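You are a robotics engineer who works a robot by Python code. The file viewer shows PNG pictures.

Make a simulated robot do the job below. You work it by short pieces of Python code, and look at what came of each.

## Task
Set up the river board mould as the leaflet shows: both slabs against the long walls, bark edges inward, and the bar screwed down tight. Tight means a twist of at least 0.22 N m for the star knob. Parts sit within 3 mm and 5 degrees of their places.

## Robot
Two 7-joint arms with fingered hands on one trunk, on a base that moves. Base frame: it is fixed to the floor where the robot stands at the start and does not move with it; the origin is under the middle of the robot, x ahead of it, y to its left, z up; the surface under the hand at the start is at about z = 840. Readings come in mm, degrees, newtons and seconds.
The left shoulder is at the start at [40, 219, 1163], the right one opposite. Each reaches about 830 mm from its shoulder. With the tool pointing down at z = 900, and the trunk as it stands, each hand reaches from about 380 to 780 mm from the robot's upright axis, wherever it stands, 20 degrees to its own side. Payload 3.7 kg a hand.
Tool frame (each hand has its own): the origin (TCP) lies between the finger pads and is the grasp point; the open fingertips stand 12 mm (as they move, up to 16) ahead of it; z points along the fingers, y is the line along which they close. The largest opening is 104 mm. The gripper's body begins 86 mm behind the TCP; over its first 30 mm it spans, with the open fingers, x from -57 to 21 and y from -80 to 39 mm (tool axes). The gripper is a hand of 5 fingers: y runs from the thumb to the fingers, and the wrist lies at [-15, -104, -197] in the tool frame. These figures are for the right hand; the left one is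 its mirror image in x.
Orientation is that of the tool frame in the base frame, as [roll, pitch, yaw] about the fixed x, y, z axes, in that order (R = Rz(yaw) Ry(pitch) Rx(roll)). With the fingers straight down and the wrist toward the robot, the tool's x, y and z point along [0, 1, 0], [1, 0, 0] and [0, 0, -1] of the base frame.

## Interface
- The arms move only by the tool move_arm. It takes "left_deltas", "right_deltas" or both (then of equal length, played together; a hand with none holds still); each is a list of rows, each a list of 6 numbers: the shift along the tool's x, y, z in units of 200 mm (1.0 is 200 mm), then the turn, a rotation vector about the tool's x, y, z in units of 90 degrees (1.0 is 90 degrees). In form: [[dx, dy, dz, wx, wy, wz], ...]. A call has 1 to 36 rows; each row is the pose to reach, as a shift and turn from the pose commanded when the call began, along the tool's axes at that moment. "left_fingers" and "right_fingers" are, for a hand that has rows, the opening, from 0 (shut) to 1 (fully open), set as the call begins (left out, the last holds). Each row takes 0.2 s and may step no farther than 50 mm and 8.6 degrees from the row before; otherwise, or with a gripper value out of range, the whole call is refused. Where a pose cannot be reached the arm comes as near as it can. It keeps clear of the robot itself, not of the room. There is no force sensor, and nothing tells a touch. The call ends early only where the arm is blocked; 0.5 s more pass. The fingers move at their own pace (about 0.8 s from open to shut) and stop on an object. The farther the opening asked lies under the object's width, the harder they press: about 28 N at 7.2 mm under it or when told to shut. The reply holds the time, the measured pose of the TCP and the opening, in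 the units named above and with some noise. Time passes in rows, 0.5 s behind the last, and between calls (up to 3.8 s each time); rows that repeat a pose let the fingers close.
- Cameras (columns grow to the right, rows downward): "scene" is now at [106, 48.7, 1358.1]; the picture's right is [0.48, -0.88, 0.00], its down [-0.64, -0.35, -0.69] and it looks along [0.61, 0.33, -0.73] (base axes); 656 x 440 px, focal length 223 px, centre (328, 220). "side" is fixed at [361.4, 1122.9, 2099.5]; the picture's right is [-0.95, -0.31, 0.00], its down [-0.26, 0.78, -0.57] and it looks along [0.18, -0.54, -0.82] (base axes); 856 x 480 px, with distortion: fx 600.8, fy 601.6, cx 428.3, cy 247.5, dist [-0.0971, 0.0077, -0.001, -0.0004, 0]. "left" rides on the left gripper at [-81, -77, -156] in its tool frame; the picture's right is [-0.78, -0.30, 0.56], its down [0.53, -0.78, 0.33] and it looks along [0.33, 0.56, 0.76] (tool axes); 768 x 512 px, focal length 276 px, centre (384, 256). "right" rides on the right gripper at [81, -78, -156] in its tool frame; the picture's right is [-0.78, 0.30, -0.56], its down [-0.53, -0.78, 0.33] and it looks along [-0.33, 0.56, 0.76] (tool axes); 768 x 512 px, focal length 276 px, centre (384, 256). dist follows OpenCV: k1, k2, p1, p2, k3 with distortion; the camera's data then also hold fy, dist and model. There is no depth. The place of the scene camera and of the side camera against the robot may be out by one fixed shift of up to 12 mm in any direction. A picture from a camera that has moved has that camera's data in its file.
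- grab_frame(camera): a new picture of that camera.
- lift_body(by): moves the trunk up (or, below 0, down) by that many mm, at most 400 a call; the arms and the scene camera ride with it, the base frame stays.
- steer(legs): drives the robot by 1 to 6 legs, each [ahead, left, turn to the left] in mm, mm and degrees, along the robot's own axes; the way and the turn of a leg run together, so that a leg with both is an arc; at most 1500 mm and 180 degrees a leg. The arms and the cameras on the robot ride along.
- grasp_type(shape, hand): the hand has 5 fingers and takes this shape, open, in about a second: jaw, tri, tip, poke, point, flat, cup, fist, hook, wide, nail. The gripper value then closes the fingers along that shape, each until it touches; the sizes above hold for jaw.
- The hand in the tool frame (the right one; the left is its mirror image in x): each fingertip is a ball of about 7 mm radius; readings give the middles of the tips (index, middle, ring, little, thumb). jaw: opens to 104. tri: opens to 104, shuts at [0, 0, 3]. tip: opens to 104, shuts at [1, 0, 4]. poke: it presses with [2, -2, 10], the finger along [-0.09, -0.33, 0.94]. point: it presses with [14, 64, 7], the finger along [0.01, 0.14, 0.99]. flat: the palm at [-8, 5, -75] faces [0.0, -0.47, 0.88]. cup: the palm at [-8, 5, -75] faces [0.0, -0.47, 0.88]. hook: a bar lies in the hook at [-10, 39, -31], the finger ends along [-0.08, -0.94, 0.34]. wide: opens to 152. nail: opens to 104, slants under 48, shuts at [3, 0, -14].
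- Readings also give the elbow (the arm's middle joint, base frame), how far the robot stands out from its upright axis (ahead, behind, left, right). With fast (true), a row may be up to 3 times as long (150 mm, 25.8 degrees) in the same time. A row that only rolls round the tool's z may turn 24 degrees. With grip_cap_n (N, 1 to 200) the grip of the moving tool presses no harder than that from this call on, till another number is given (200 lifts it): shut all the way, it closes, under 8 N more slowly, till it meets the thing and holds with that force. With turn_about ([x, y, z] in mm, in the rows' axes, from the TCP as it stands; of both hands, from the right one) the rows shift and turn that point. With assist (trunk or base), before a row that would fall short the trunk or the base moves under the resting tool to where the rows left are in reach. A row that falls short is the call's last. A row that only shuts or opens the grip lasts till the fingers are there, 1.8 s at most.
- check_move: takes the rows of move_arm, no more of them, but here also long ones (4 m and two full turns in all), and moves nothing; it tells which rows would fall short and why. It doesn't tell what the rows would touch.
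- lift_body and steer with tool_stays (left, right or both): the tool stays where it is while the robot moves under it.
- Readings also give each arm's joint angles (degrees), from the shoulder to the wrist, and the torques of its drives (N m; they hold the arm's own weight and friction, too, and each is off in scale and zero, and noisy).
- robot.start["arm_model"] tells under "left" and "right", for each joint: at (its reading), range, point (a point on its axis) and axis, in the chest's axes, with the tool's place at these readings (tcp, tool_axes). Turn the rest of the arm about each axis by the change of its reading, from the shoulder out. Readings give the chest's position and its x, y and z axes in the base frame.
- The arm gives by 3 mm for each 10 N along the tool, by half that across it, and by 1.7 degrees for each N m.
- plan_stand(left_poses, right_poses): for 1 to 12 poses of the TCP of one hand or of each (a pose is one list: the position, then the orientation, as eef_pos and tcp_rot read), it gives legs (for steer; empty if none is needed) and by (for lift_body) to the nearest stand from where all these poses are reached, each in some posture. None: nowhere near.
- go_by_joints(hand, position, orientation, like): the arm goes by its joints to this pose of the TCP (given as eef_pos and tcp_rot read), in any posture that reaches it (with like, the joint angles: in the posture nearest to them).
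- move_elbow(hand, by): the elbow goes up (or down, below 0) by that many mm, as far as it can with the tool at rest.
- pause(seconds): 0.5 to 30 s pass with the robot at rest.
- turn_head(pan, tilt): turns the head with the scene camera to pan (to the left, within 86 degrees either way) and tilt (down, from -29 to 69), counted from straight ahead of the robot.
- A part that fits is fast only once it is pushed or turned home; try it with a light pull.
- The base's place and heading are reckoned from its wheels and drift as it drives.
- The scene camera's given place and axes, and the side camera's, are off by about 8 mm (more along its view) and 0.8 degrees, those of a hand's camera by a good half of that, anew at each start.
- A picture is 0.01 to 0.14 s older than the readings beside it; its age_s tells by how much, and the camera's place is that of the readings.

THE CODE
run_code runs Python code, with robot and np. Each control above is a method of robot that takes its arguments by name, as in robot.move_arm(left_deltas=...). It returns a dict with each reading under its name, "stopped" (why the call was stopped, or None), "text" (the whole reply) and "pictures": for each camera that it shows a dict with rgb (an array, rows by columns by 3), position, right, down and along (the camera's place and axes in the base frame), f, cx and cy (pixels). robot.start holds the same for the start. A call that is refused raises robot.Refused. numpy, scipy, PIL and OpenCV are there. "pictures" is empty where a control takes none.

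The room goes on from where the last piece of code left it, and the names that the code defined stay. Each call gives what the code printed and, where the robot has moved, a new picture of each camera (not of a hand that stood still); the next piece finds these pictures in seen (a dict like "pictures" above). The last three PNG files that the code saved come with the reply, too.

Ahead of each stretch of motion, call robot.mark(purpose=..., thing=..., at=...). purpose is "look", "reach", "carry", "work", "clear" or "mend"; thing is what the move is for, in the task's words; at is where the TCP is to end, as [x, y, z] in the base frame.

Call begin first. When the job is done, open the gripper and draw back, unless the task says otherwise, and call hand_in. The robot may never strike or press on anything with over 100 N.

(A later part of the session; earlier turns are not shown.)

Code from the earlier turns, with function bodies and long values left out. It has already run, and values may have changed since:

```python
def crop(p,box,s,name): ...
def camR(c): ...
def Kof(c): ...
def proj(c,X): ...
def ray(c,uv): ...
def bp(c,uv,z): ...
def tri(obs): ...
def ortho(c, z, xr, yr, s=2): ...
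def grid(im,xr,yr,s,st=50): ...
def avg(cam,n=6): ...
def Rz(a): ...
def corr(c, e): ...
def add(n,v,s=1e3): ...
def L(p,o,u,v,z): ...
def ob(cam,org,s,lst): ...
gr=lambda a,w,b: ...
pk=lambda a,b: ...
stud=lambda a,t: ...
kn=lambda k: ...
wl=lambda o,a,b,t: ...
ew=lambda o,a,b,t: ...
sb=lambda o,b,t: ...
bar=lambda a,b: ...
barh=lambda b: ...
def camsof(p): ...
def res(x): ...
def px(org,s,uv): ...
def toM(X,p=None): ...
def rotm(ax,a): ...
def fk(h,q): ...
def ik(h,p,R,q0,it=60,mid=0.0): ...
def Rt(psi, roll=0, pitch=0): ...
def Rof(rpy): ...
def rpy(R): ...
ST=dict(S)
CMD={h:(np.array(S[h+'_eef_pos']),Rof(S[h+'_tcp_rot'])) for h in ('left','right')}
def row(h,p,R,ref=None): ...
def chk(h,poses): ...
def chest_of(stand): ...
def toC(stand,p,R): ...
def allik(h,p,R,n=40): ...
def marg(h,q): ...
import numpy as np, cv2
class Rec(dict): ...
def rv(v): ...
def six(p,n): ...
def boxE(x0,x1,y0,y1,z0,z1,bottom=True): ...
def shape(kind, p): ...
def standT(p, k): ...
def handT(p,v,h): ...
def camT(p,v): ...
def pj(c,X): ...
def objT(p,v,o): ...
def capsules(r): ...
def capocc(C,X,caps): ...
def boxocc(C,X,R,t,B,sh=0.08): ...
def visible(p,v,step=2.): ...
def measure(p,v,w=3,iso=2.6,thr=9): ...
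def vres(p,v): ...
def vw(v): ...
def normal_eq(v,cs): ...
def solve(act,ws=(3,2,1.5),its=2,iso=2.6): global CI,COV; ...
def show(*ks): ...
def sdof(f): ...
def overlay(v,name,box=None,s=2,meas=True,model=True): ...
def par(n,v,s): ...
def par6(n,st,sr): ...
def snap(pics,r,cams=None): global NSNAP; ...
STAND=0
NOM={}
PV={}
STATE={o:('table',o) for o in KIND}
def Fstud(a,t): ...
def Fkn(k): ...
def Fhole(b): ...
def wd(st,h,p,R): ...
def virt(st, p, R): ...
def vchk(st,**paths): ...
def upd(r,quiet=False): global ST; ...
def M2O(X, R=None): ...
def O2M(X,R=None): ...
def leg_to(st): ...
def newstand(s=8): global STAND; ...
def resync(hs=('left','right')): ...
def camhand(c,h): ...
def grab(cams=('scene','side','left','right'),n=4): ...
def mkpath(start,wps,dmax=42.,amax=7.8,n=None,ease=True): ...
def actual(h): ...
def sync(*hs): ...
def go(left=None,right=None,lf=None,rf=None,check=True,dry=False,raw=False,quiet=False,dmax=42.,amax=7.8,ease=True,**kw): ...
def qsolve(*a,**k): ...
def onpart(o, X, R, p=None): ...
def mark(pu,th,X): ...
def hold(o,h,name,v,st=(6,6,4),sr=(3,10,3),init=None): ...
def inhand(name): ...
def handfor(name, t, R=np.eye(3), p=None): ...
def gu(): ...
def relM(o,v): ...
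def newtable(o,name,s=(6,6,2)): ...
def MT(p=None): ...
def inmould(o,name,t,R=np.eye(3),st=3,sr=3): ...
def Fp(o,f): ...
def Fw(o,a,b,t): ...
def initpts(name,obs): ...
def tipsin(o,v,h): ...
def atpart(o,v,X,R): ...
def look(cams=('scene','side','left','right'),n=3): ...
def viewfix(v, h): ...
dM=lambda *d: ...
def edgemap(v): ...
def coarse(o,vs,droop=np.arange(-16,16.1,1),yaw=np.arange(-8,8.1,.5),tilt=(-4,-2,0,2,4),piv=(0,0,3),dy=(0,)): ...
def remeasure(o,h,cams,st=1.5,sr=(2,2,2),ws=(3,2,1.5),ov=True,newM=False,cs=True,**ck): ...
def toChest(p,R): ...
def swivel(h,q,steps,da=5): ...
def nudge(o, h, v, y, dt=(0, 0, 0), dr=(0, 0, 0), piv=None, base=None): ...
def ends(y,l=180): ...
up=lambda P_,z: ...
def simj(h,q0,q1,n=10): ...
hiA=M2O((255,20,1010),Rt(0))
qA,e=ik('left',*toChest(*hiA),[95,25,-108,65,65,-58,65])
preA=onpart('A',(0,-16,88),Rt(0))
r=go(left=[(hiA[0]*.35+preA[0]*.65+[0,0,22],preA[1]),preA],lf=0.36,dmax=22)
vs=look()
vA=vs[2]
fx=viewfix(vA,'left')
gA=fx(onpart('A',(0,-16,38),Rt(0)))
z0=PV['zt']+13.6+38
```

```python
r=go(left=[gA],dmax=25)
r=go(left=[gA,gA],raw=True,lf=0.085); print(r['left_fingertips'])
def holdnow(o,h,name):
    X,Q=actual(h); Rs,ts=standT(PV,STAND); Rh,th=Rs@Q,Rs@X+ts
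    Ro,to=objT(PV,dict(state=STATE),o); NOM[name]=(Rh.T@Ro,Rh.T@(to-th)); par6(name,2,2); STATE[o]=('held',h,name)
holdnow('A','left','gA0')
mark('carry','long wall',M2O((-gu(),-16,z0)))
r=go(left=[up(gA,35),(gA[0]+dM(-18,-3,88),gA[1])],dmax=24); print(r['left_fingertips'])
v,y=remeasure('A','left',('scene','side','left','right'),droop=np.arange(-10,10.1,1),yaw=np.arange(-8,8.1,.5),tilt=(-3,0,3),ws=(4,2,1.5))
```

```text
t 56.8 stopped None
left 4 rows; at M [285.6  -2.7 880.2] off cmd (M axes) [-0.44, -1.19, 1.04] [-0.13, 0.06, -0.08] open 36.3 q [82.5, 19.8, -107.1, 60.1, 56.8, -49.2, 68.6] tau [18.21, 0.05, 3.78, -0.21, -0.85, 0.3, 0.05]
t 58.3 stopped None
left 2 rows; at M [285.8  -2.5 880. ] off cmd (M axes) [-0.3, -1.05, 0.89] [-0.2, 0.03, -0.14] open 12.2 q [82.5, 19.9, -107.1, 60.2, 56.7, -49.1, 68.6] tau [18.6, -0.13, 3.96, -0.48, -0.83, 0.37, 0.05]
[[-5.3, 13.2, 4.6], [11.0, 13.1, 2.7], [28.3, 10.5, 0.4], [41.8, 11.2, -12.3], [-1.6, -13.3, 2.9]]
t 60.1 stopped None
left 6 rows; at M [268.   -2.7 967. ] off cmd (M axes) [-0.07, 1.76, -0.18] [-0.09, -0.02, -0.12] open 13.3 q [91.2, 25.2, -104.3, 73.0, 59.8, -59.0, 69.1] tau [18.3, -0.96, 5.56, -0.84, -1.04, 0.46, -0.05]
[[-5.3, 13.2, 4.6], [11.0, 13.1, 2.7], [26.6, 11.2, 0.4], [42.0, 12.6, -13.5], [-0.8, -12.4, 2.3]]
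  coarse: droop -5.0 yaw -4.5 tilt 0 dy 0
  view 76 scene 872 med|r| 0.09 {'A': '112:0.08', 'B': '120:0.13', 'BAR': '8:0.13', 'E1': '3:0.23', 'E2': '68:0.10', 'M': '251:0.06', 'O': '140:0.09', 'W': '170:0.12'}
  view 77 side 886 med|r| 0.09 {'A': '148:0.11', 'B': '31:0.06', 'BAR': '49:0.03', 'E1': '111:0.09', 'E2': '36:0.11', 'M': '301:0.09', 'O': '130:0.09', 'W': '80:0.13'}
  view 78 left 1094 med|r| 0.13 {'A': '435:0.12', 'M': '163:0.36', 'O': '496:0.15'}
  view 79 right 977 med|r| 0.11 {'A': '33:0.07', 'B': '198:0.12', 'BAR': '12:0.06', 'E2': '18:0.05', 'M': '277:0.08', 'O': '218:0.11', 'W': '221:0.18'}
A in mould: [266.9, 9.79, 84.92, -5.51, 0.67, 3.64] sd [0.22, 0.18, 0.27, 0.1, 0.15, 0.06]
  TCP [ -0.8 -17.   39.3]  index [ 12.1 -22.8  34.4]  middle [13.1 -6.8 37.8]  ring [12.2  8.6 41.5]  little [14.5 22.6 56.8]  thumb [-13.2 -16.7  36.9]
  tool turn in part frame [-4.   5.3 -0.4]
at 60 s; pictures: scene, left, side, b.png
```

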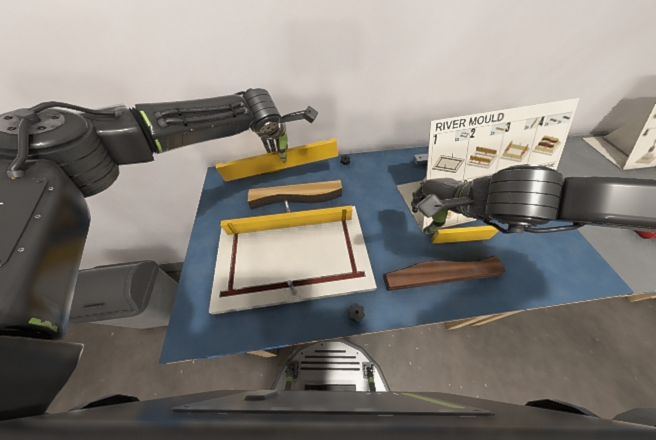

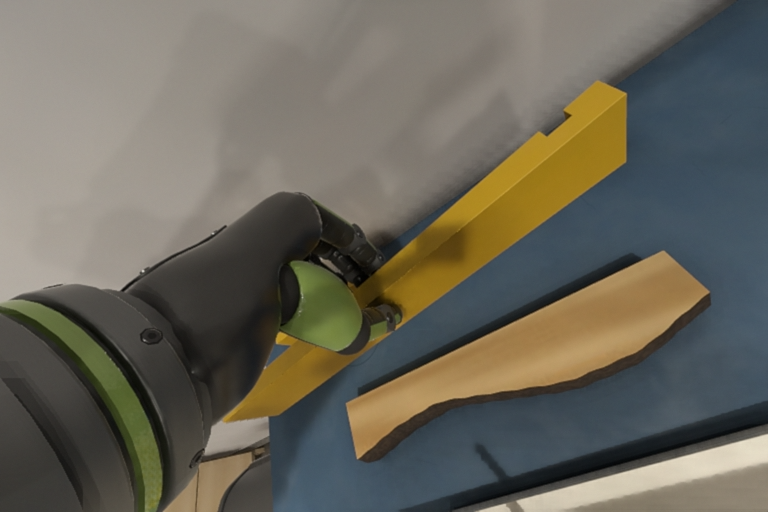

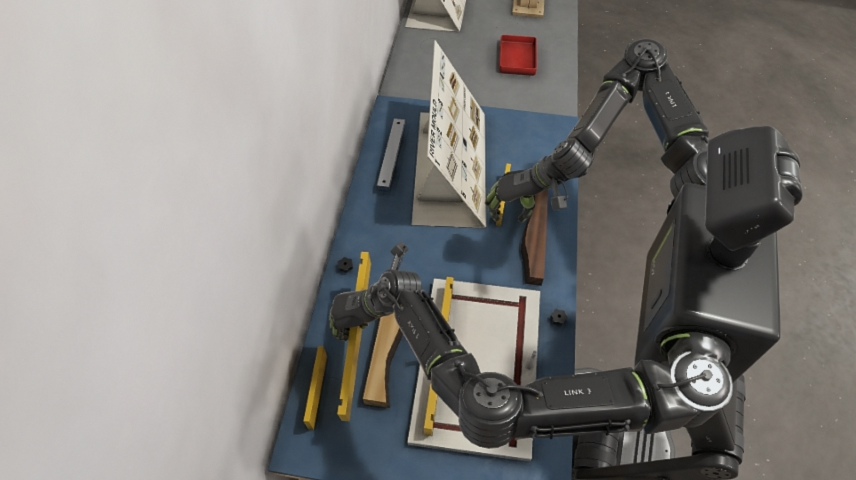

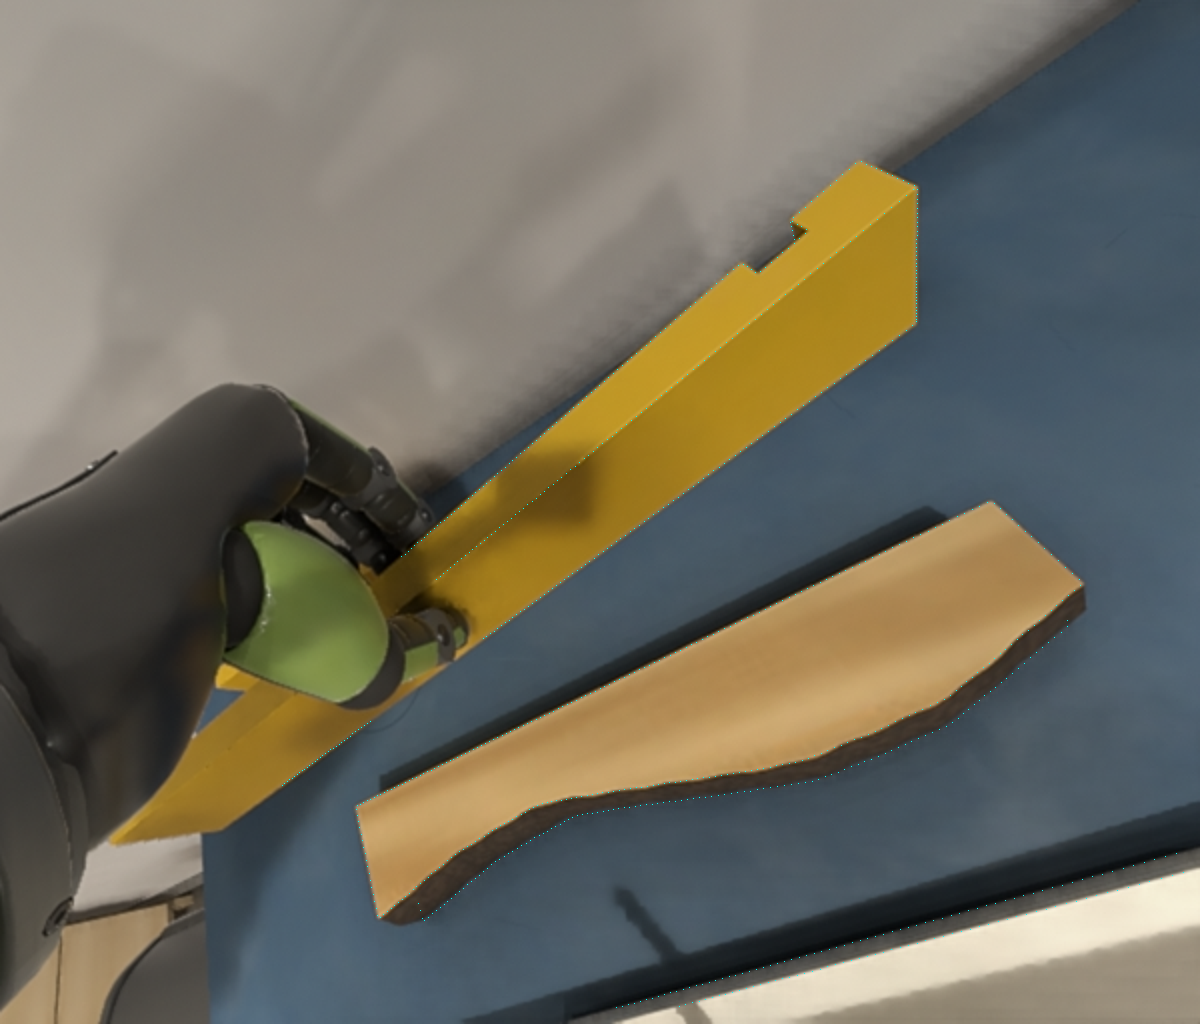

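```python
nm=STATE['A'][2]; sync('left'); bh=PV['bh']
wps=[handfor(nm,(205,5,bh+104),rv((-1,0,0))),handfor(nm,(100,0,bh+112),rv((1.5,0,0))),handfor(nm,(-20,-3,bh+85),rv((2,0,0))),handfor(nm,(-78,-3,bh+42),rv((2.5,0,0))),handfor(nm,(-86,-2,bh+20),rv((2.5,0,0)))]
r=go(left=wps,dmax=40); print(r['left_fingertips'])
v,y=remeasure('A','left',('scene','side','left','right'),droop=np.arange(-12,4.1,1),yaw=np.arange(-4,4.1,.5),tilt=(-2,0,2),ws=(4,2,1.5)); print(ends(y),-gu())
```

```text
t 63.0 stopped None
left 12 rows; at M [-86.8 -21.2 921.7] off cmd (M axes) [-0.0, -0.44, 0.2] [0.04, 0.07, -0.29] open 10.2 q [90.1, 14.3, -118.2, 138.1, 45.4, -102.1, 130.4] tau [12.26, -0.82, 3.75, 1.34, -0.76, -0.46, -0.03]
[[-5.3, 13.2, 4.6], [10.8, 11.9, 4.0], [27.7, 11.3, 0.4], [42.0, 12.6, -13.5], [-0.3, -14.2, 3.2]]
  coarse: droop -6.0 yaw 0.0 tilt 0 dy 0
  view 80 scene 608 med|r| 0.10 {'A': '32:0.15', 'B': '80:0.13', 'BAR': '7:0.12', 'E1': '34:0.08', 'E2': '68:0.12', 'M': '85:0.06', 'O': '138:0.09', 'W': '164:0.14'}
  view 81 side 876 med|r| 0.08 {'A': '18:0.15', 'B': '86:0.07', 'BAR': '49:0.03', 'E1': '121:0.08', 'E2': '36:0.11', 'M': '280:0.08', 'O': '211:0.08', 'W': '75:0.11'}
  view 82 left 1793 med|r| 0.13 {'A': '463:0.11', 'B': '212:0.10', 'E1': '42:0.15', 'M': '885:0.17', 'O': '171:0.06', 'W': '20:0.47'}
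  view 83 right 1113 med|r| 0.10 {'A': '184:0.10', 'B': '206:0.10', 'BAR': '12:0.14', 'E2': '18:0.05', 'M': '254:0.07', 'O': '219:0.13', 'W': '220:0.13'}
A in mould: [-87.65, -6.69, 38.5, -4.02, 0.73, -0.13] sd [0.15, 0.1, 0.26, 0.08, 0.09, 0.05]
  TCP [ -0.2 -17.7  40.5]  index [ 12.8 -22.8  35.1]  middle [12.6 -7.2 39. ]  ring [13.   8.7 46. ]  little [14.9 19.7 62.5]  thumb [-14.3 -16.3  37.2]
  tool turn in part frame [-4.  11.9 -0.6]
[[-87.3, 173.3, 4.5], [-88.1, -186.7, 29.7]] -87.94302642690077
at 63 s; pictures: scene, left, side, b.png
```

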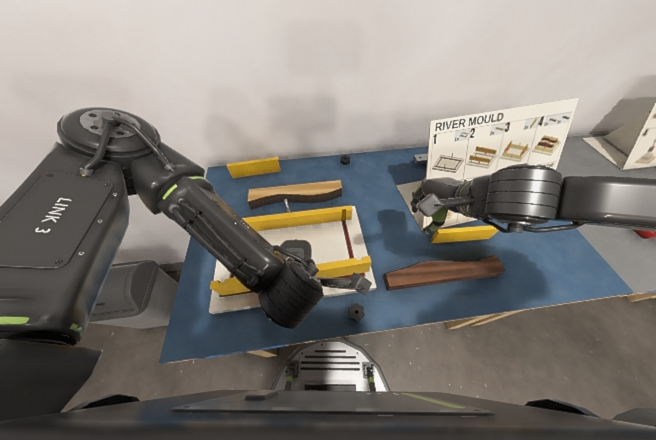

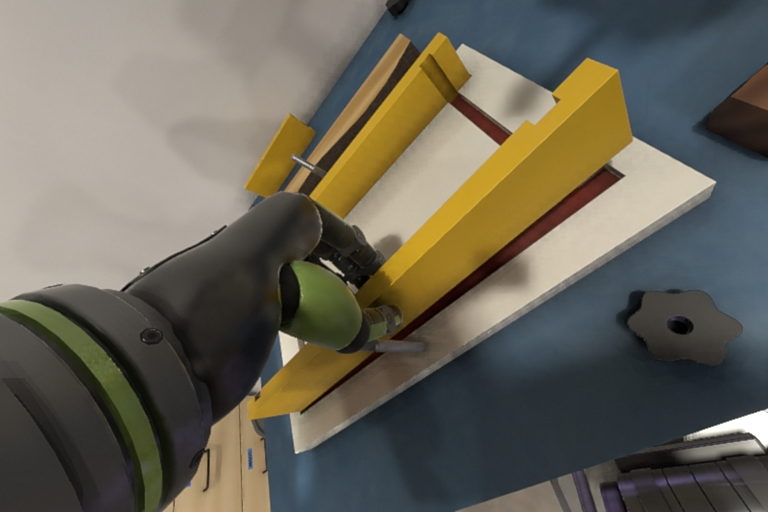

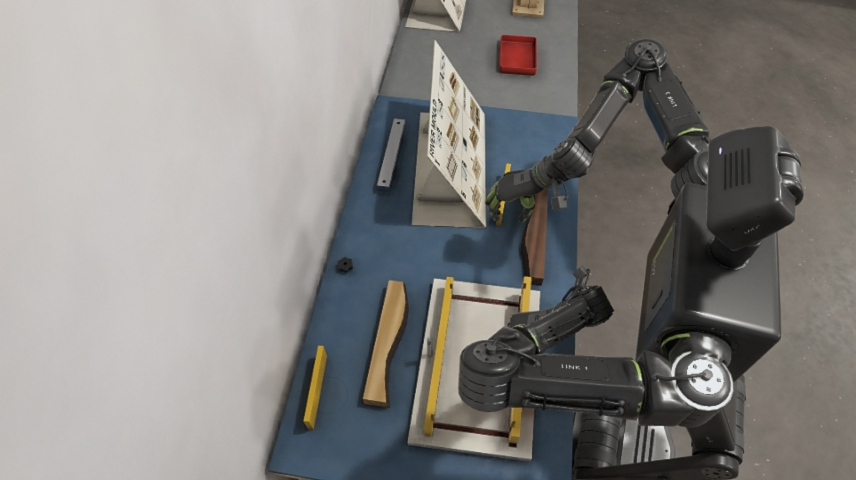

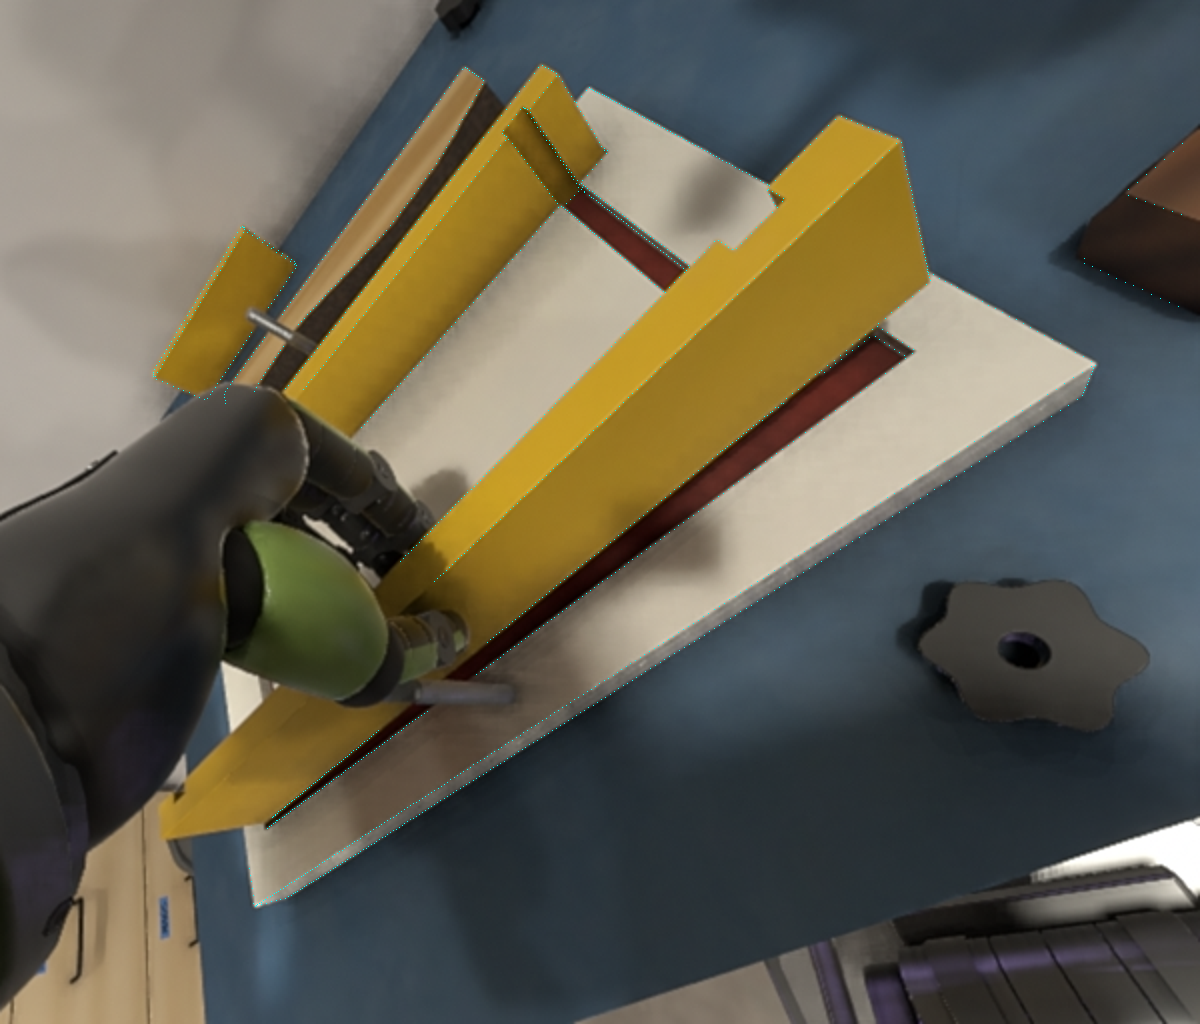

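```python
t1=nudge('A','left',v,y,(-0.35,2.5,0),(0,-.5,0.13)); t2=nudge('A','left',v,y,(-0.35,3.6,-9),(0,-.7,0.13))
r=go(left=[t1,up(t2,5),up(t2,2),t2],raw=True); print(r['left_fingertips'])
v,y=remeasure('A','left',('scene','side','left','right'),droop=np.arange(-5,5.1,.5),yaw=np.arange(-2,2.1,.5),tilt=(-1,0,1),ws=(3,2,1.5)); print(ends(y),-gu())
```

```text
t 64.3 stopped None
left 4 rows; at M [-87.9 -18.2 913.3] off cmd (M axes) [-0.32, -1.04, 0.73] [-0.04, 0.39, -0.35] open 11.4 q [89.0, 14.3, -119.8, 138.0, 43.2, -102.3, 131.1] tau [11.84, 0.03, 3.57, 2.01, -0.89, -0.47, 0.03]
[[-5.3, 13.2, 4.6], [10.8, 11.9, 4.0], [27.2, 10.7, -0.1], [42.3, 15.8, -13.3], [0.3, -16.1, 3.0]]
  coarse: droop 0.0 yaw 0.0 tilt 0 dy 0
  view 84 scene 633 med|r| 0.10 {'A': '40:0.11', 'B': '85:0.11', 'BAR': '7:0.16', 'E1': '34:0.09', 'E2': '68:0.12', 'M': '88:0.07', 'O': '140:0.08', 'W': '171:0.14'}
  view 85 side 879 med|r| 0.08 {'A': '19:0.12', 'B': '86:0.07', 'BAR': '49:0.03', 'E1': '121:0.08', 'E2': '36:0.11', 'M': '281:0.07', 'O': '211:0.08', 'W': '76:0.11'}
  view 86 left 1783 med|r| 0.11 {'A': '430:0.11', 'B': '218:0.09', 'E1': '44:0.11', 'M': '905:0.16', 'O': '174:0.06', 'W': '12:0.43'}
  view 87 right 1048 med|r| 0.11 {'A': '131:0.13', 'B': '207:0.09', 'BAR': '13:0.13', 'E2': '17:0.03', 'M': '224:0.10', 'O': '216:0.10', 'W': '240:0.13'}
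A in mould: [-88.35, -4.37, 28.95, -4.8, -0.06, -0.08] sd [0.2, 0.12, 0.3, 0.1, 0.11, 0.06]
  TCP [  0.3 -17.6  41.6]  index [ 13.2 -22.7  36. ]  middle [13.  -7.1 40.1]  ring [12.9  8.1 47.6]  little [18.8 19.5 63.8]  thumb [-15.6 -15.5  38.6]
  tool turn in part frame [-4.2 12.6 -0.2]
[[-88.1, 175.6, -7.5], [-88.6, -184.4, 22.6]] -87.95386743768032
at 64 s; pictures: scene, left, side, b.png
```

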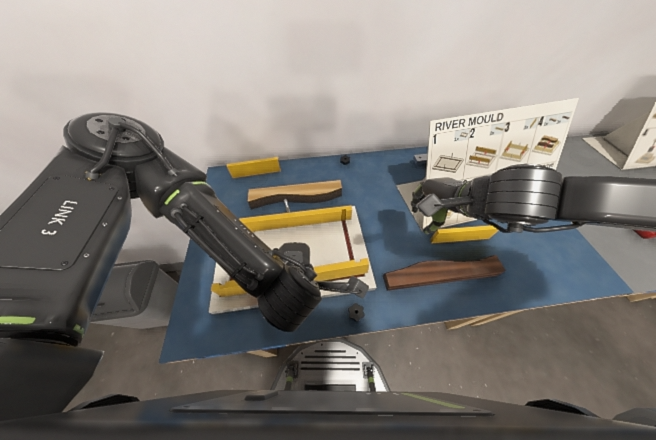

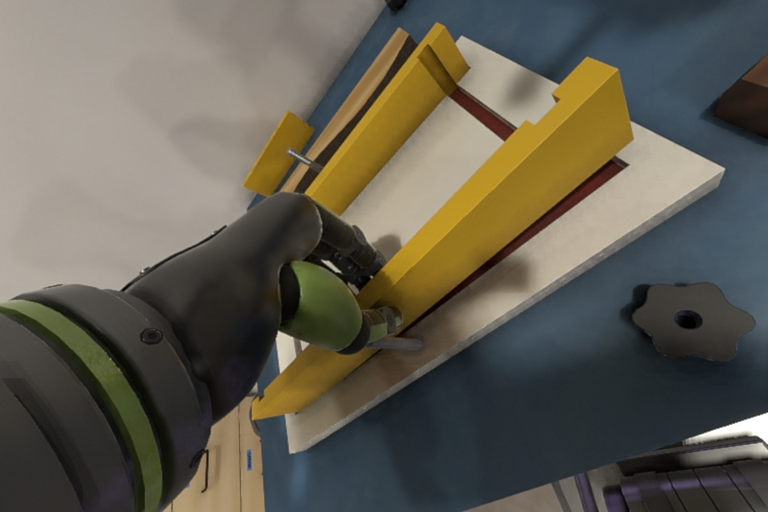

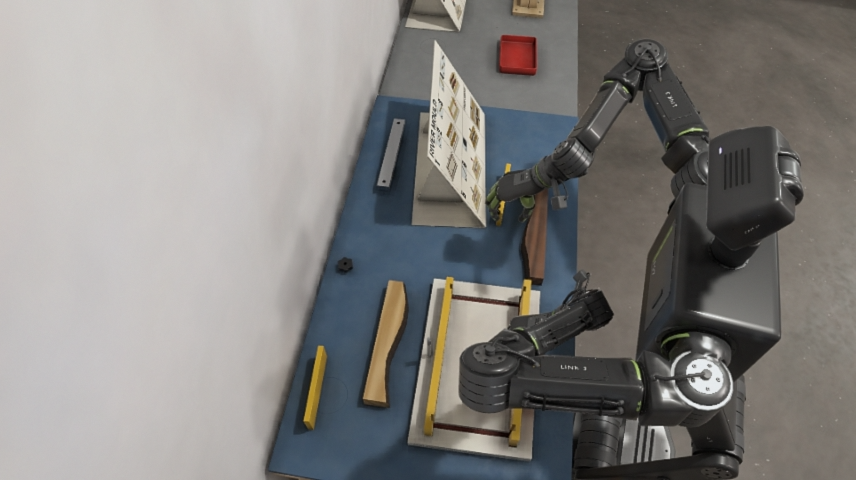

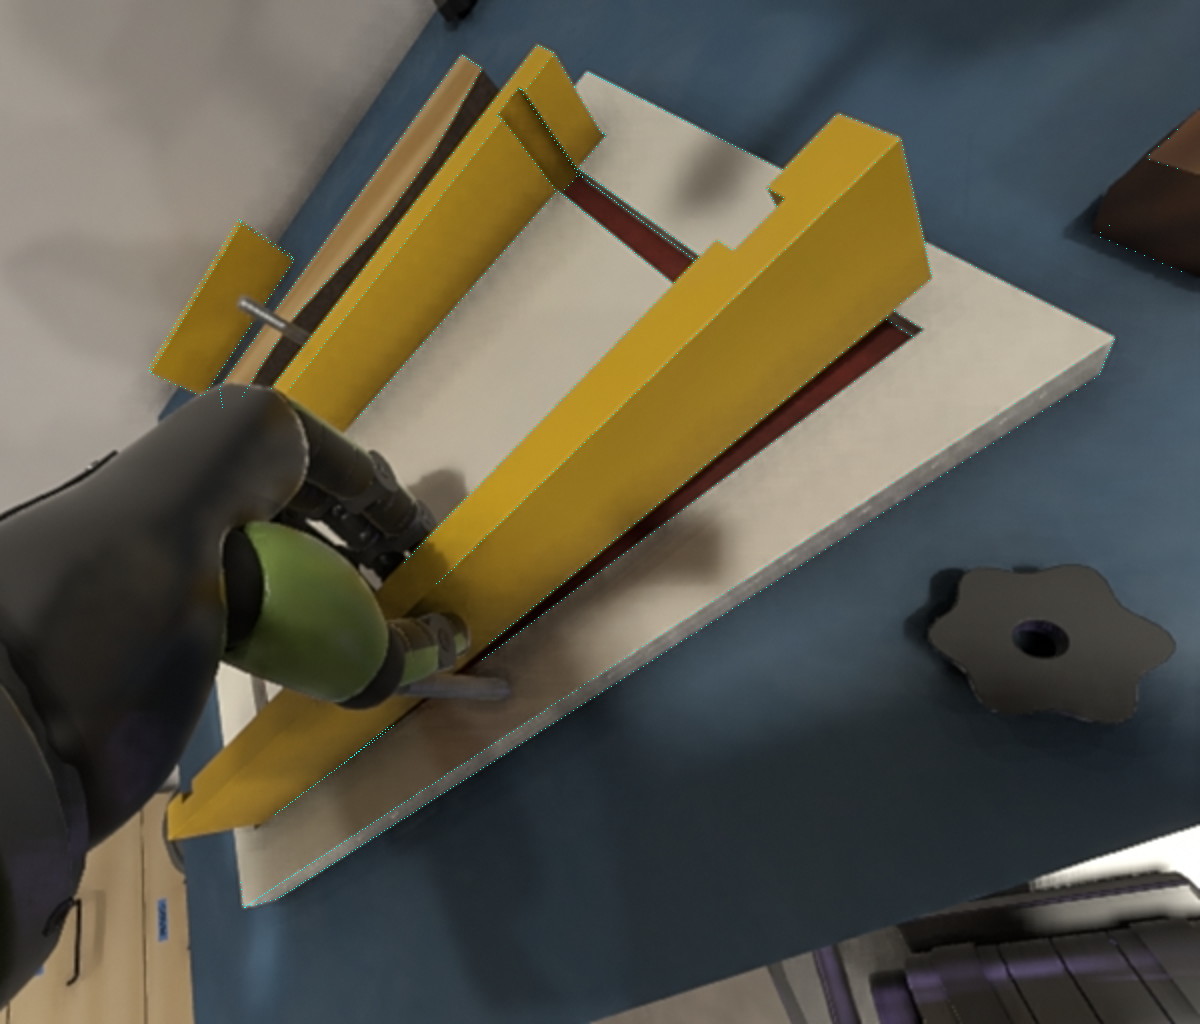

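```python
t1=nudge('A','left',v,y,(0.4,4.6,-7),(2.2,0,0.08)); t2=nudge('A','left',v,y,(0.4,5.2,-15.4),(4.8,0,0.08))
r=go(left=[t1,t2,up(t2,-3.5)],dmax=3.5,amax=1.2); print(r['left_fingertips'])
v,y=remeasure('A','left',('scene','side','left','right'),droop=np.arange(-4,4.1,.5),yaw=np.arange(-2,2.1,.5),tilt=(-1,0,1),ws=(3,2,1.5),newM=True); print(ends(y),-gu())
```

```text
t 66.2 stopped None
left 8 rows; at M [-88.1 -16.1 896.6] off cmd (M axes) [-0.87, -0.77, 4.14] [-0.05, -0.28, -0.33] open 10.6 q [87.7, 10.5, -121.8, 134.1, 45.1, -104.0, 130.6] tau [10.0, 0.49, 1.91, 1.57, -0.03, -0.27, -0.04]
[[-6.0, 13.5, 4.9], [10.8, 11.9, 4.0], [26.5, 12.3, 0.7], [41.7, 15.4, -13.3], [-0.1, -13.9, 3.1]]
  coarse: droop 0.0 yaw 0.0 tilt 1 dy 0
  view 88 scene 629 med|r| 0.11 {'A': '36:0.17', 'B': '77:0.15', 'BAR': '8:0.10', 'E1': '34:0.11', 'E2': '67:0.12', 'M': '106:0.06', 'O': '135:0.11', 'W': '166:0.14'}
  view 89 side 887 med|r| 0.08 {'A': '27:0.11', 'B': '86:0.06', 'BAR': '49:0.03', 'E1': '121:0.08', 'E2': '31:0.13', 'M': '284:0.08', 'O': '211:0.08', 'W': '78:0.12'}
  view 90 left 1694 med|r| 0.15 {'A': '290:0.19', 'B': '191:0.09', 'E1': '24:0.24', 'M': '1058:0.21', 'O': '129:0.05', 'W': '2:0.45'}
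  view 91 right 1122 med|r| 0.12 {'A': '160:0.18', 'B': '208:0.11', 'BAR': '12:0.08', 'E2': '16:0.07', 'M': '269:0.13', 'O': '218:0.10', 'W': '239:0.13'}
A in mould: [-88.6, 0.43, 13.74, -0.07, 0.96, 0.1] sd [0.18, 0.09, 0.26, 0.09, 0.12, 0.06]
  TCP [ -0.1 -17.2  41.3]  index [ 13.2 -23.   35.6]  middle [12.7 -6.7 40.2]  ring [14.   7.8 46.9]  little [17.4 19.3 64. ]  thumb [-13.8 -15.6  37.8]
  tool turn in part frame [-3.8 12.8 -1.9]
[[-88.9, 180.4, -7.9], [-88.3, -179.6, -7.4]] -87.96543538175264
at 66 s; pictures: scene, left, side, b.png
```

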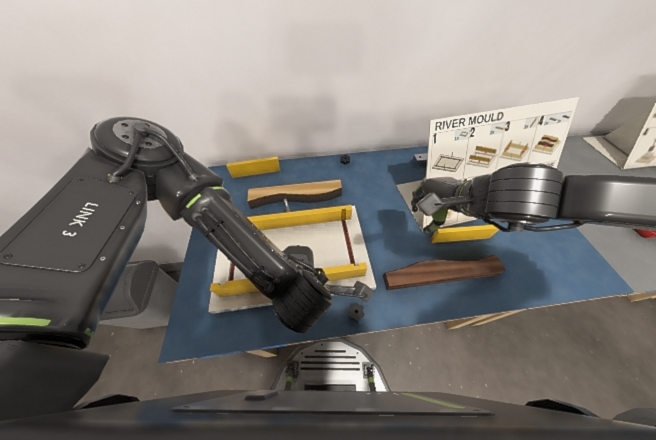

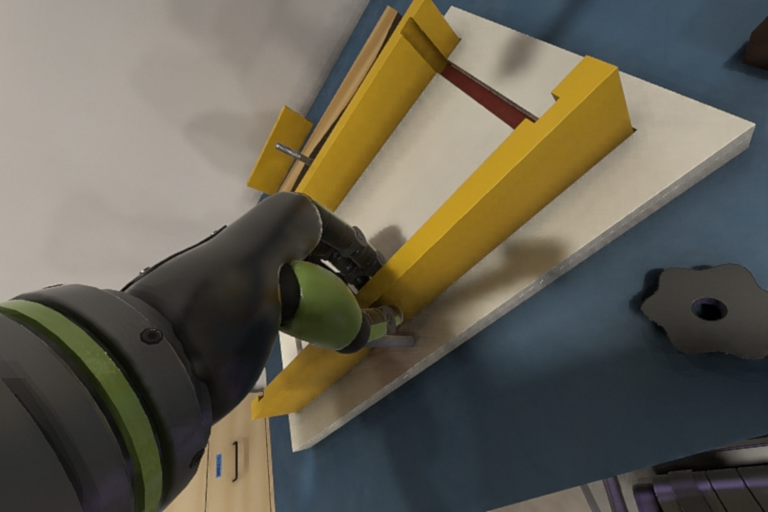

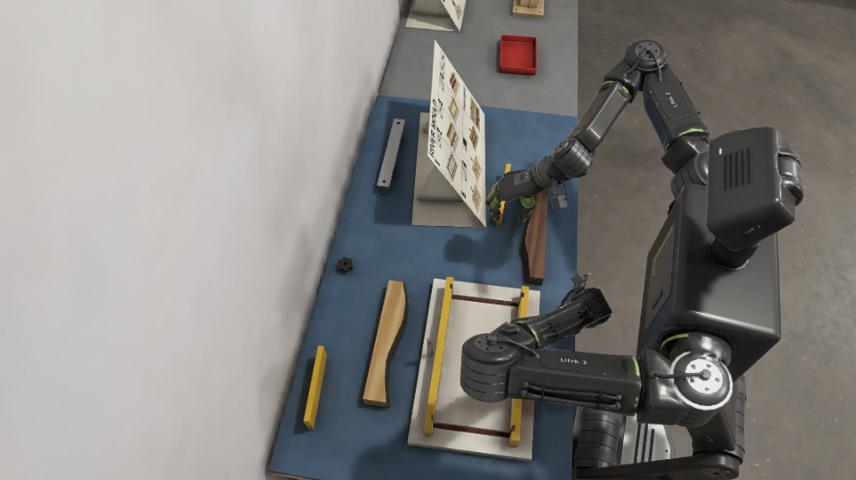

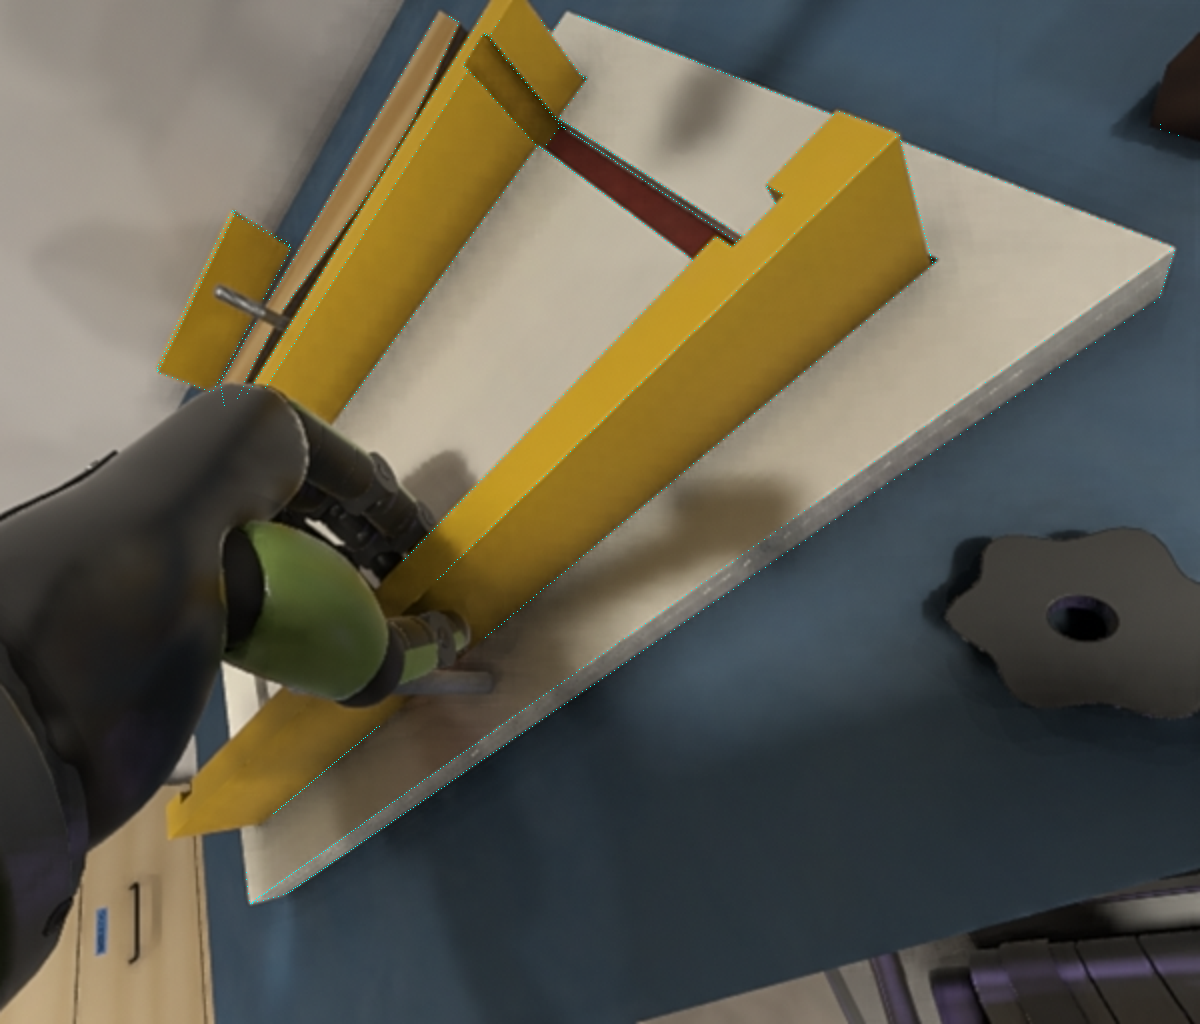

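```python
cur=up(CMD['left'],3.5)
gE=onpart('E1',(0,0,39),Rt(0)); preE=onpart('E1',(0,0,85),Rt(0))
mark('clear','long wall',up(cur,70)[0])
r=go(left=[cur,cur,cur],raw=True,lf=0.33); print(r['left_fingertips'])
inmould('A','Af',(-88.4,0.4,13.6),Rz(0),st=(1,1,1),sr=(.5,2,.3))
X0,Q0=CMD['left']
wps=[(X0+dM(1,-8,42),Q0),M2O((-20,-5,985),Rt(0,5)),M2O((150,60,990),Rt(2)),M2O((300,110,965),Rt(4)),preE]
print(chk('left',wps+[gE,up(gE,70),M2O((200,156,985),Rt(-35)),M2O((0,156,970),Rt(-94)),M2O((0,156,894),Rt(-94))]))
mark('reach','end wall',gE[0])
r=go(left=wps)
vs=look(); solve(vs,ws=(4,2,1.5)); vA=vs[2]; relM('A',vA); relM('B',vA)
overlay(vs[1],'b.png',(300,250,580,480),4,meas=False)
```

```text
t 67.2 stopped None
left 3 rows; at M [-88.2 -16.5 897.4] off cmd (M axes) [-1.02, -1.0, 1.5] [0.09, -0.14, -0.18] open 34.3 q [87.8, 10.5, -121.6, 134.2, 45.4, -104.0, 130.5] tau [11.23, -0.6, 3.1, 1.51, -0.6, -0.37, 0.01]
[[-5.2, 23.8, 4.1], [10.5, 24.3, 3.7], [26.8, 24.7, -0.2], [41.6, 26.1, -11.3], [-0.3, -25.7, 2.4]]
every row is in reach
t 70.7 stopped None
left 15 rows; at M [343.3 112.3 926.2] off cmd (M axes) [0.57, -0.37, -0.74] [-0.11, 0.04, -0.09] open 34.3 q [87.2, 25.8, -109.3, 48.0, 74.3, -44.2, 48.0] tau [17.94, 0.17, 3.03, -0.97, -0.71, 0.58, 0.06]
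  view 92 scene 856 med|r| 0.11 {'A': '114:0.13', 'B': '126:0.13', 'BAR': '7:0.13', 'E2': '64:0.10', 'M': '237:0.09', 'O': '140:0.10', 'W': '168:0.14'}
  view 93 side 530 med|r| 0.08 {'A': '44:0.11', 'B': '46:0.08', 'BAR': '49:0.04', 'E1': '6:0.37', 'E2': '21:0.06', 'M': '188:0.07', 'O': '94:0.09', 'W': '82:0.11'}
  view 94 left 214 med|r| 0.08 {'E1': '1:0.97', 'O': '213:0.08'}
  view 95 right 1089 med|r| 0.11 {'A': '153:0.10', 'B': '206:0.12', 'BAR': '13:0.09', 'E2': '11:0.03', 'M': '266:0.11', 'O': '219:0.10', 'W': '221:0.14'}
A in mould: [-88.56, 0.01, 13.58, -0.35, 1.07, 0.0] sd [0.2, 0.31, 0.62, 0.21, 0.12, 0.07]
B in mould: [88.34, 0.51, 13.87, 0.04, -0.27, -0.13] sd [0.1, 0.04, 0.08, 0.03, 0.11, 0.02]
at 71 s; pictures: scene, left, side, b.png
```

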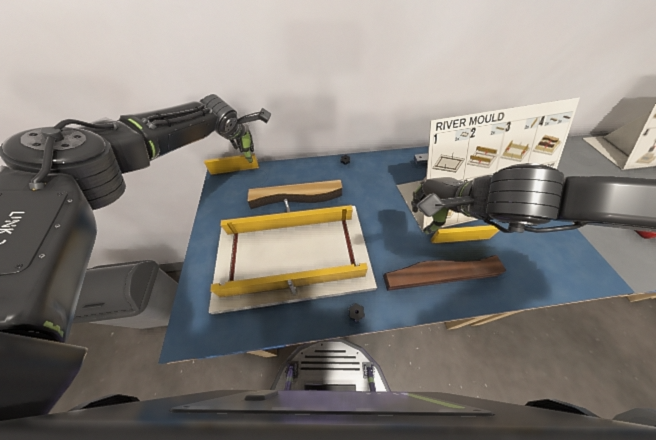

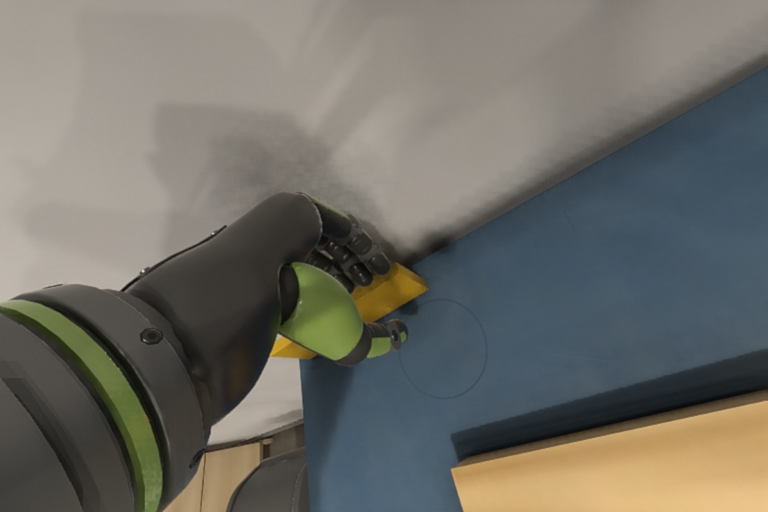

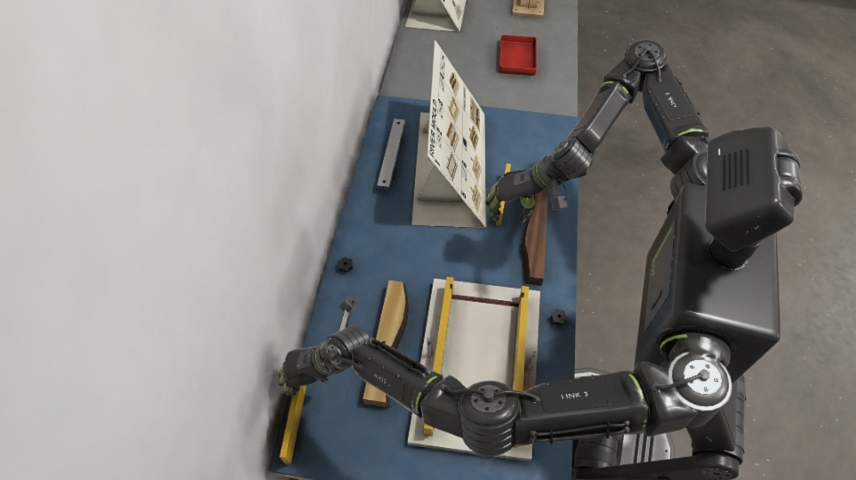

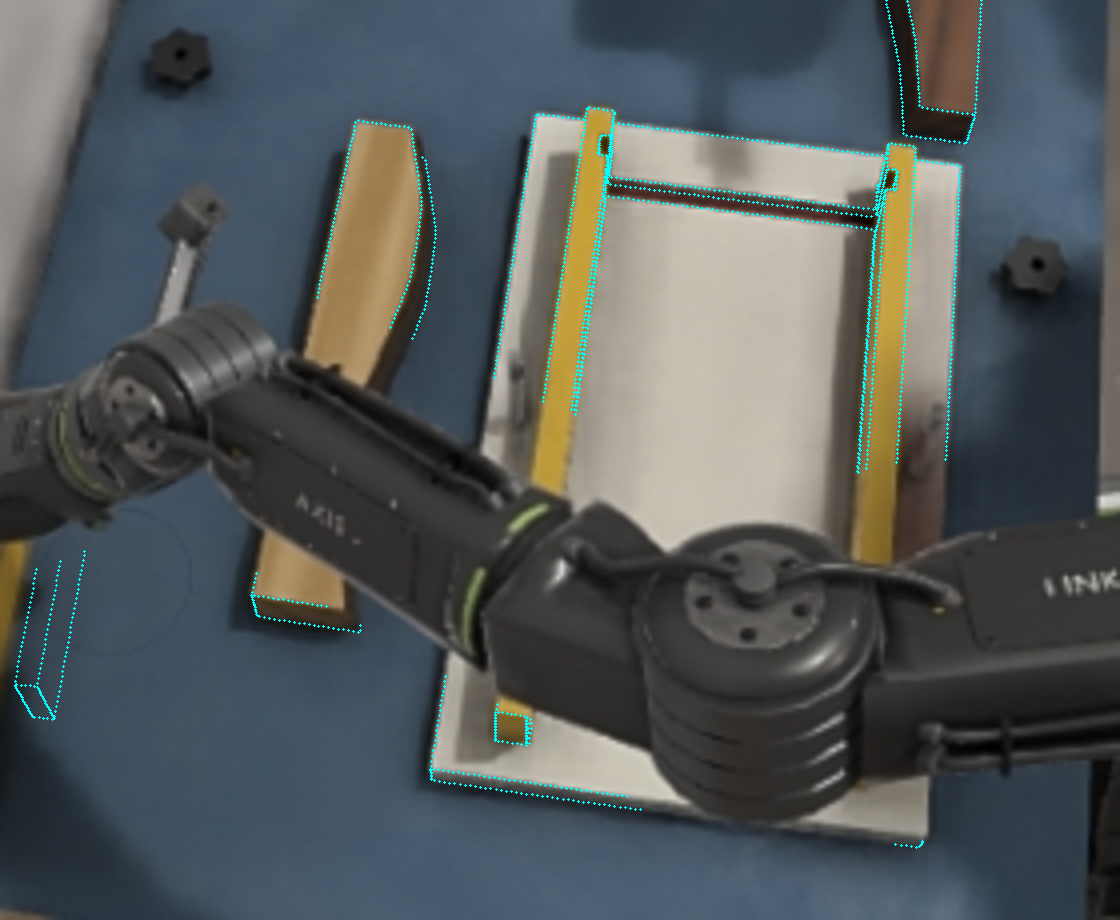

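```python
for w in vs: w.pop('lin',None)
crop(vs[1]['c'],(250,340,370,480),8,'a.png'); crop(vs[0]['c'],(190,120,290,190),12,'b.png'); crop(vs[2]['c'],(250,220,470,380),5,'c.png')
```

```text
at 71 s; pictures: a.png, b.png, c.png
```

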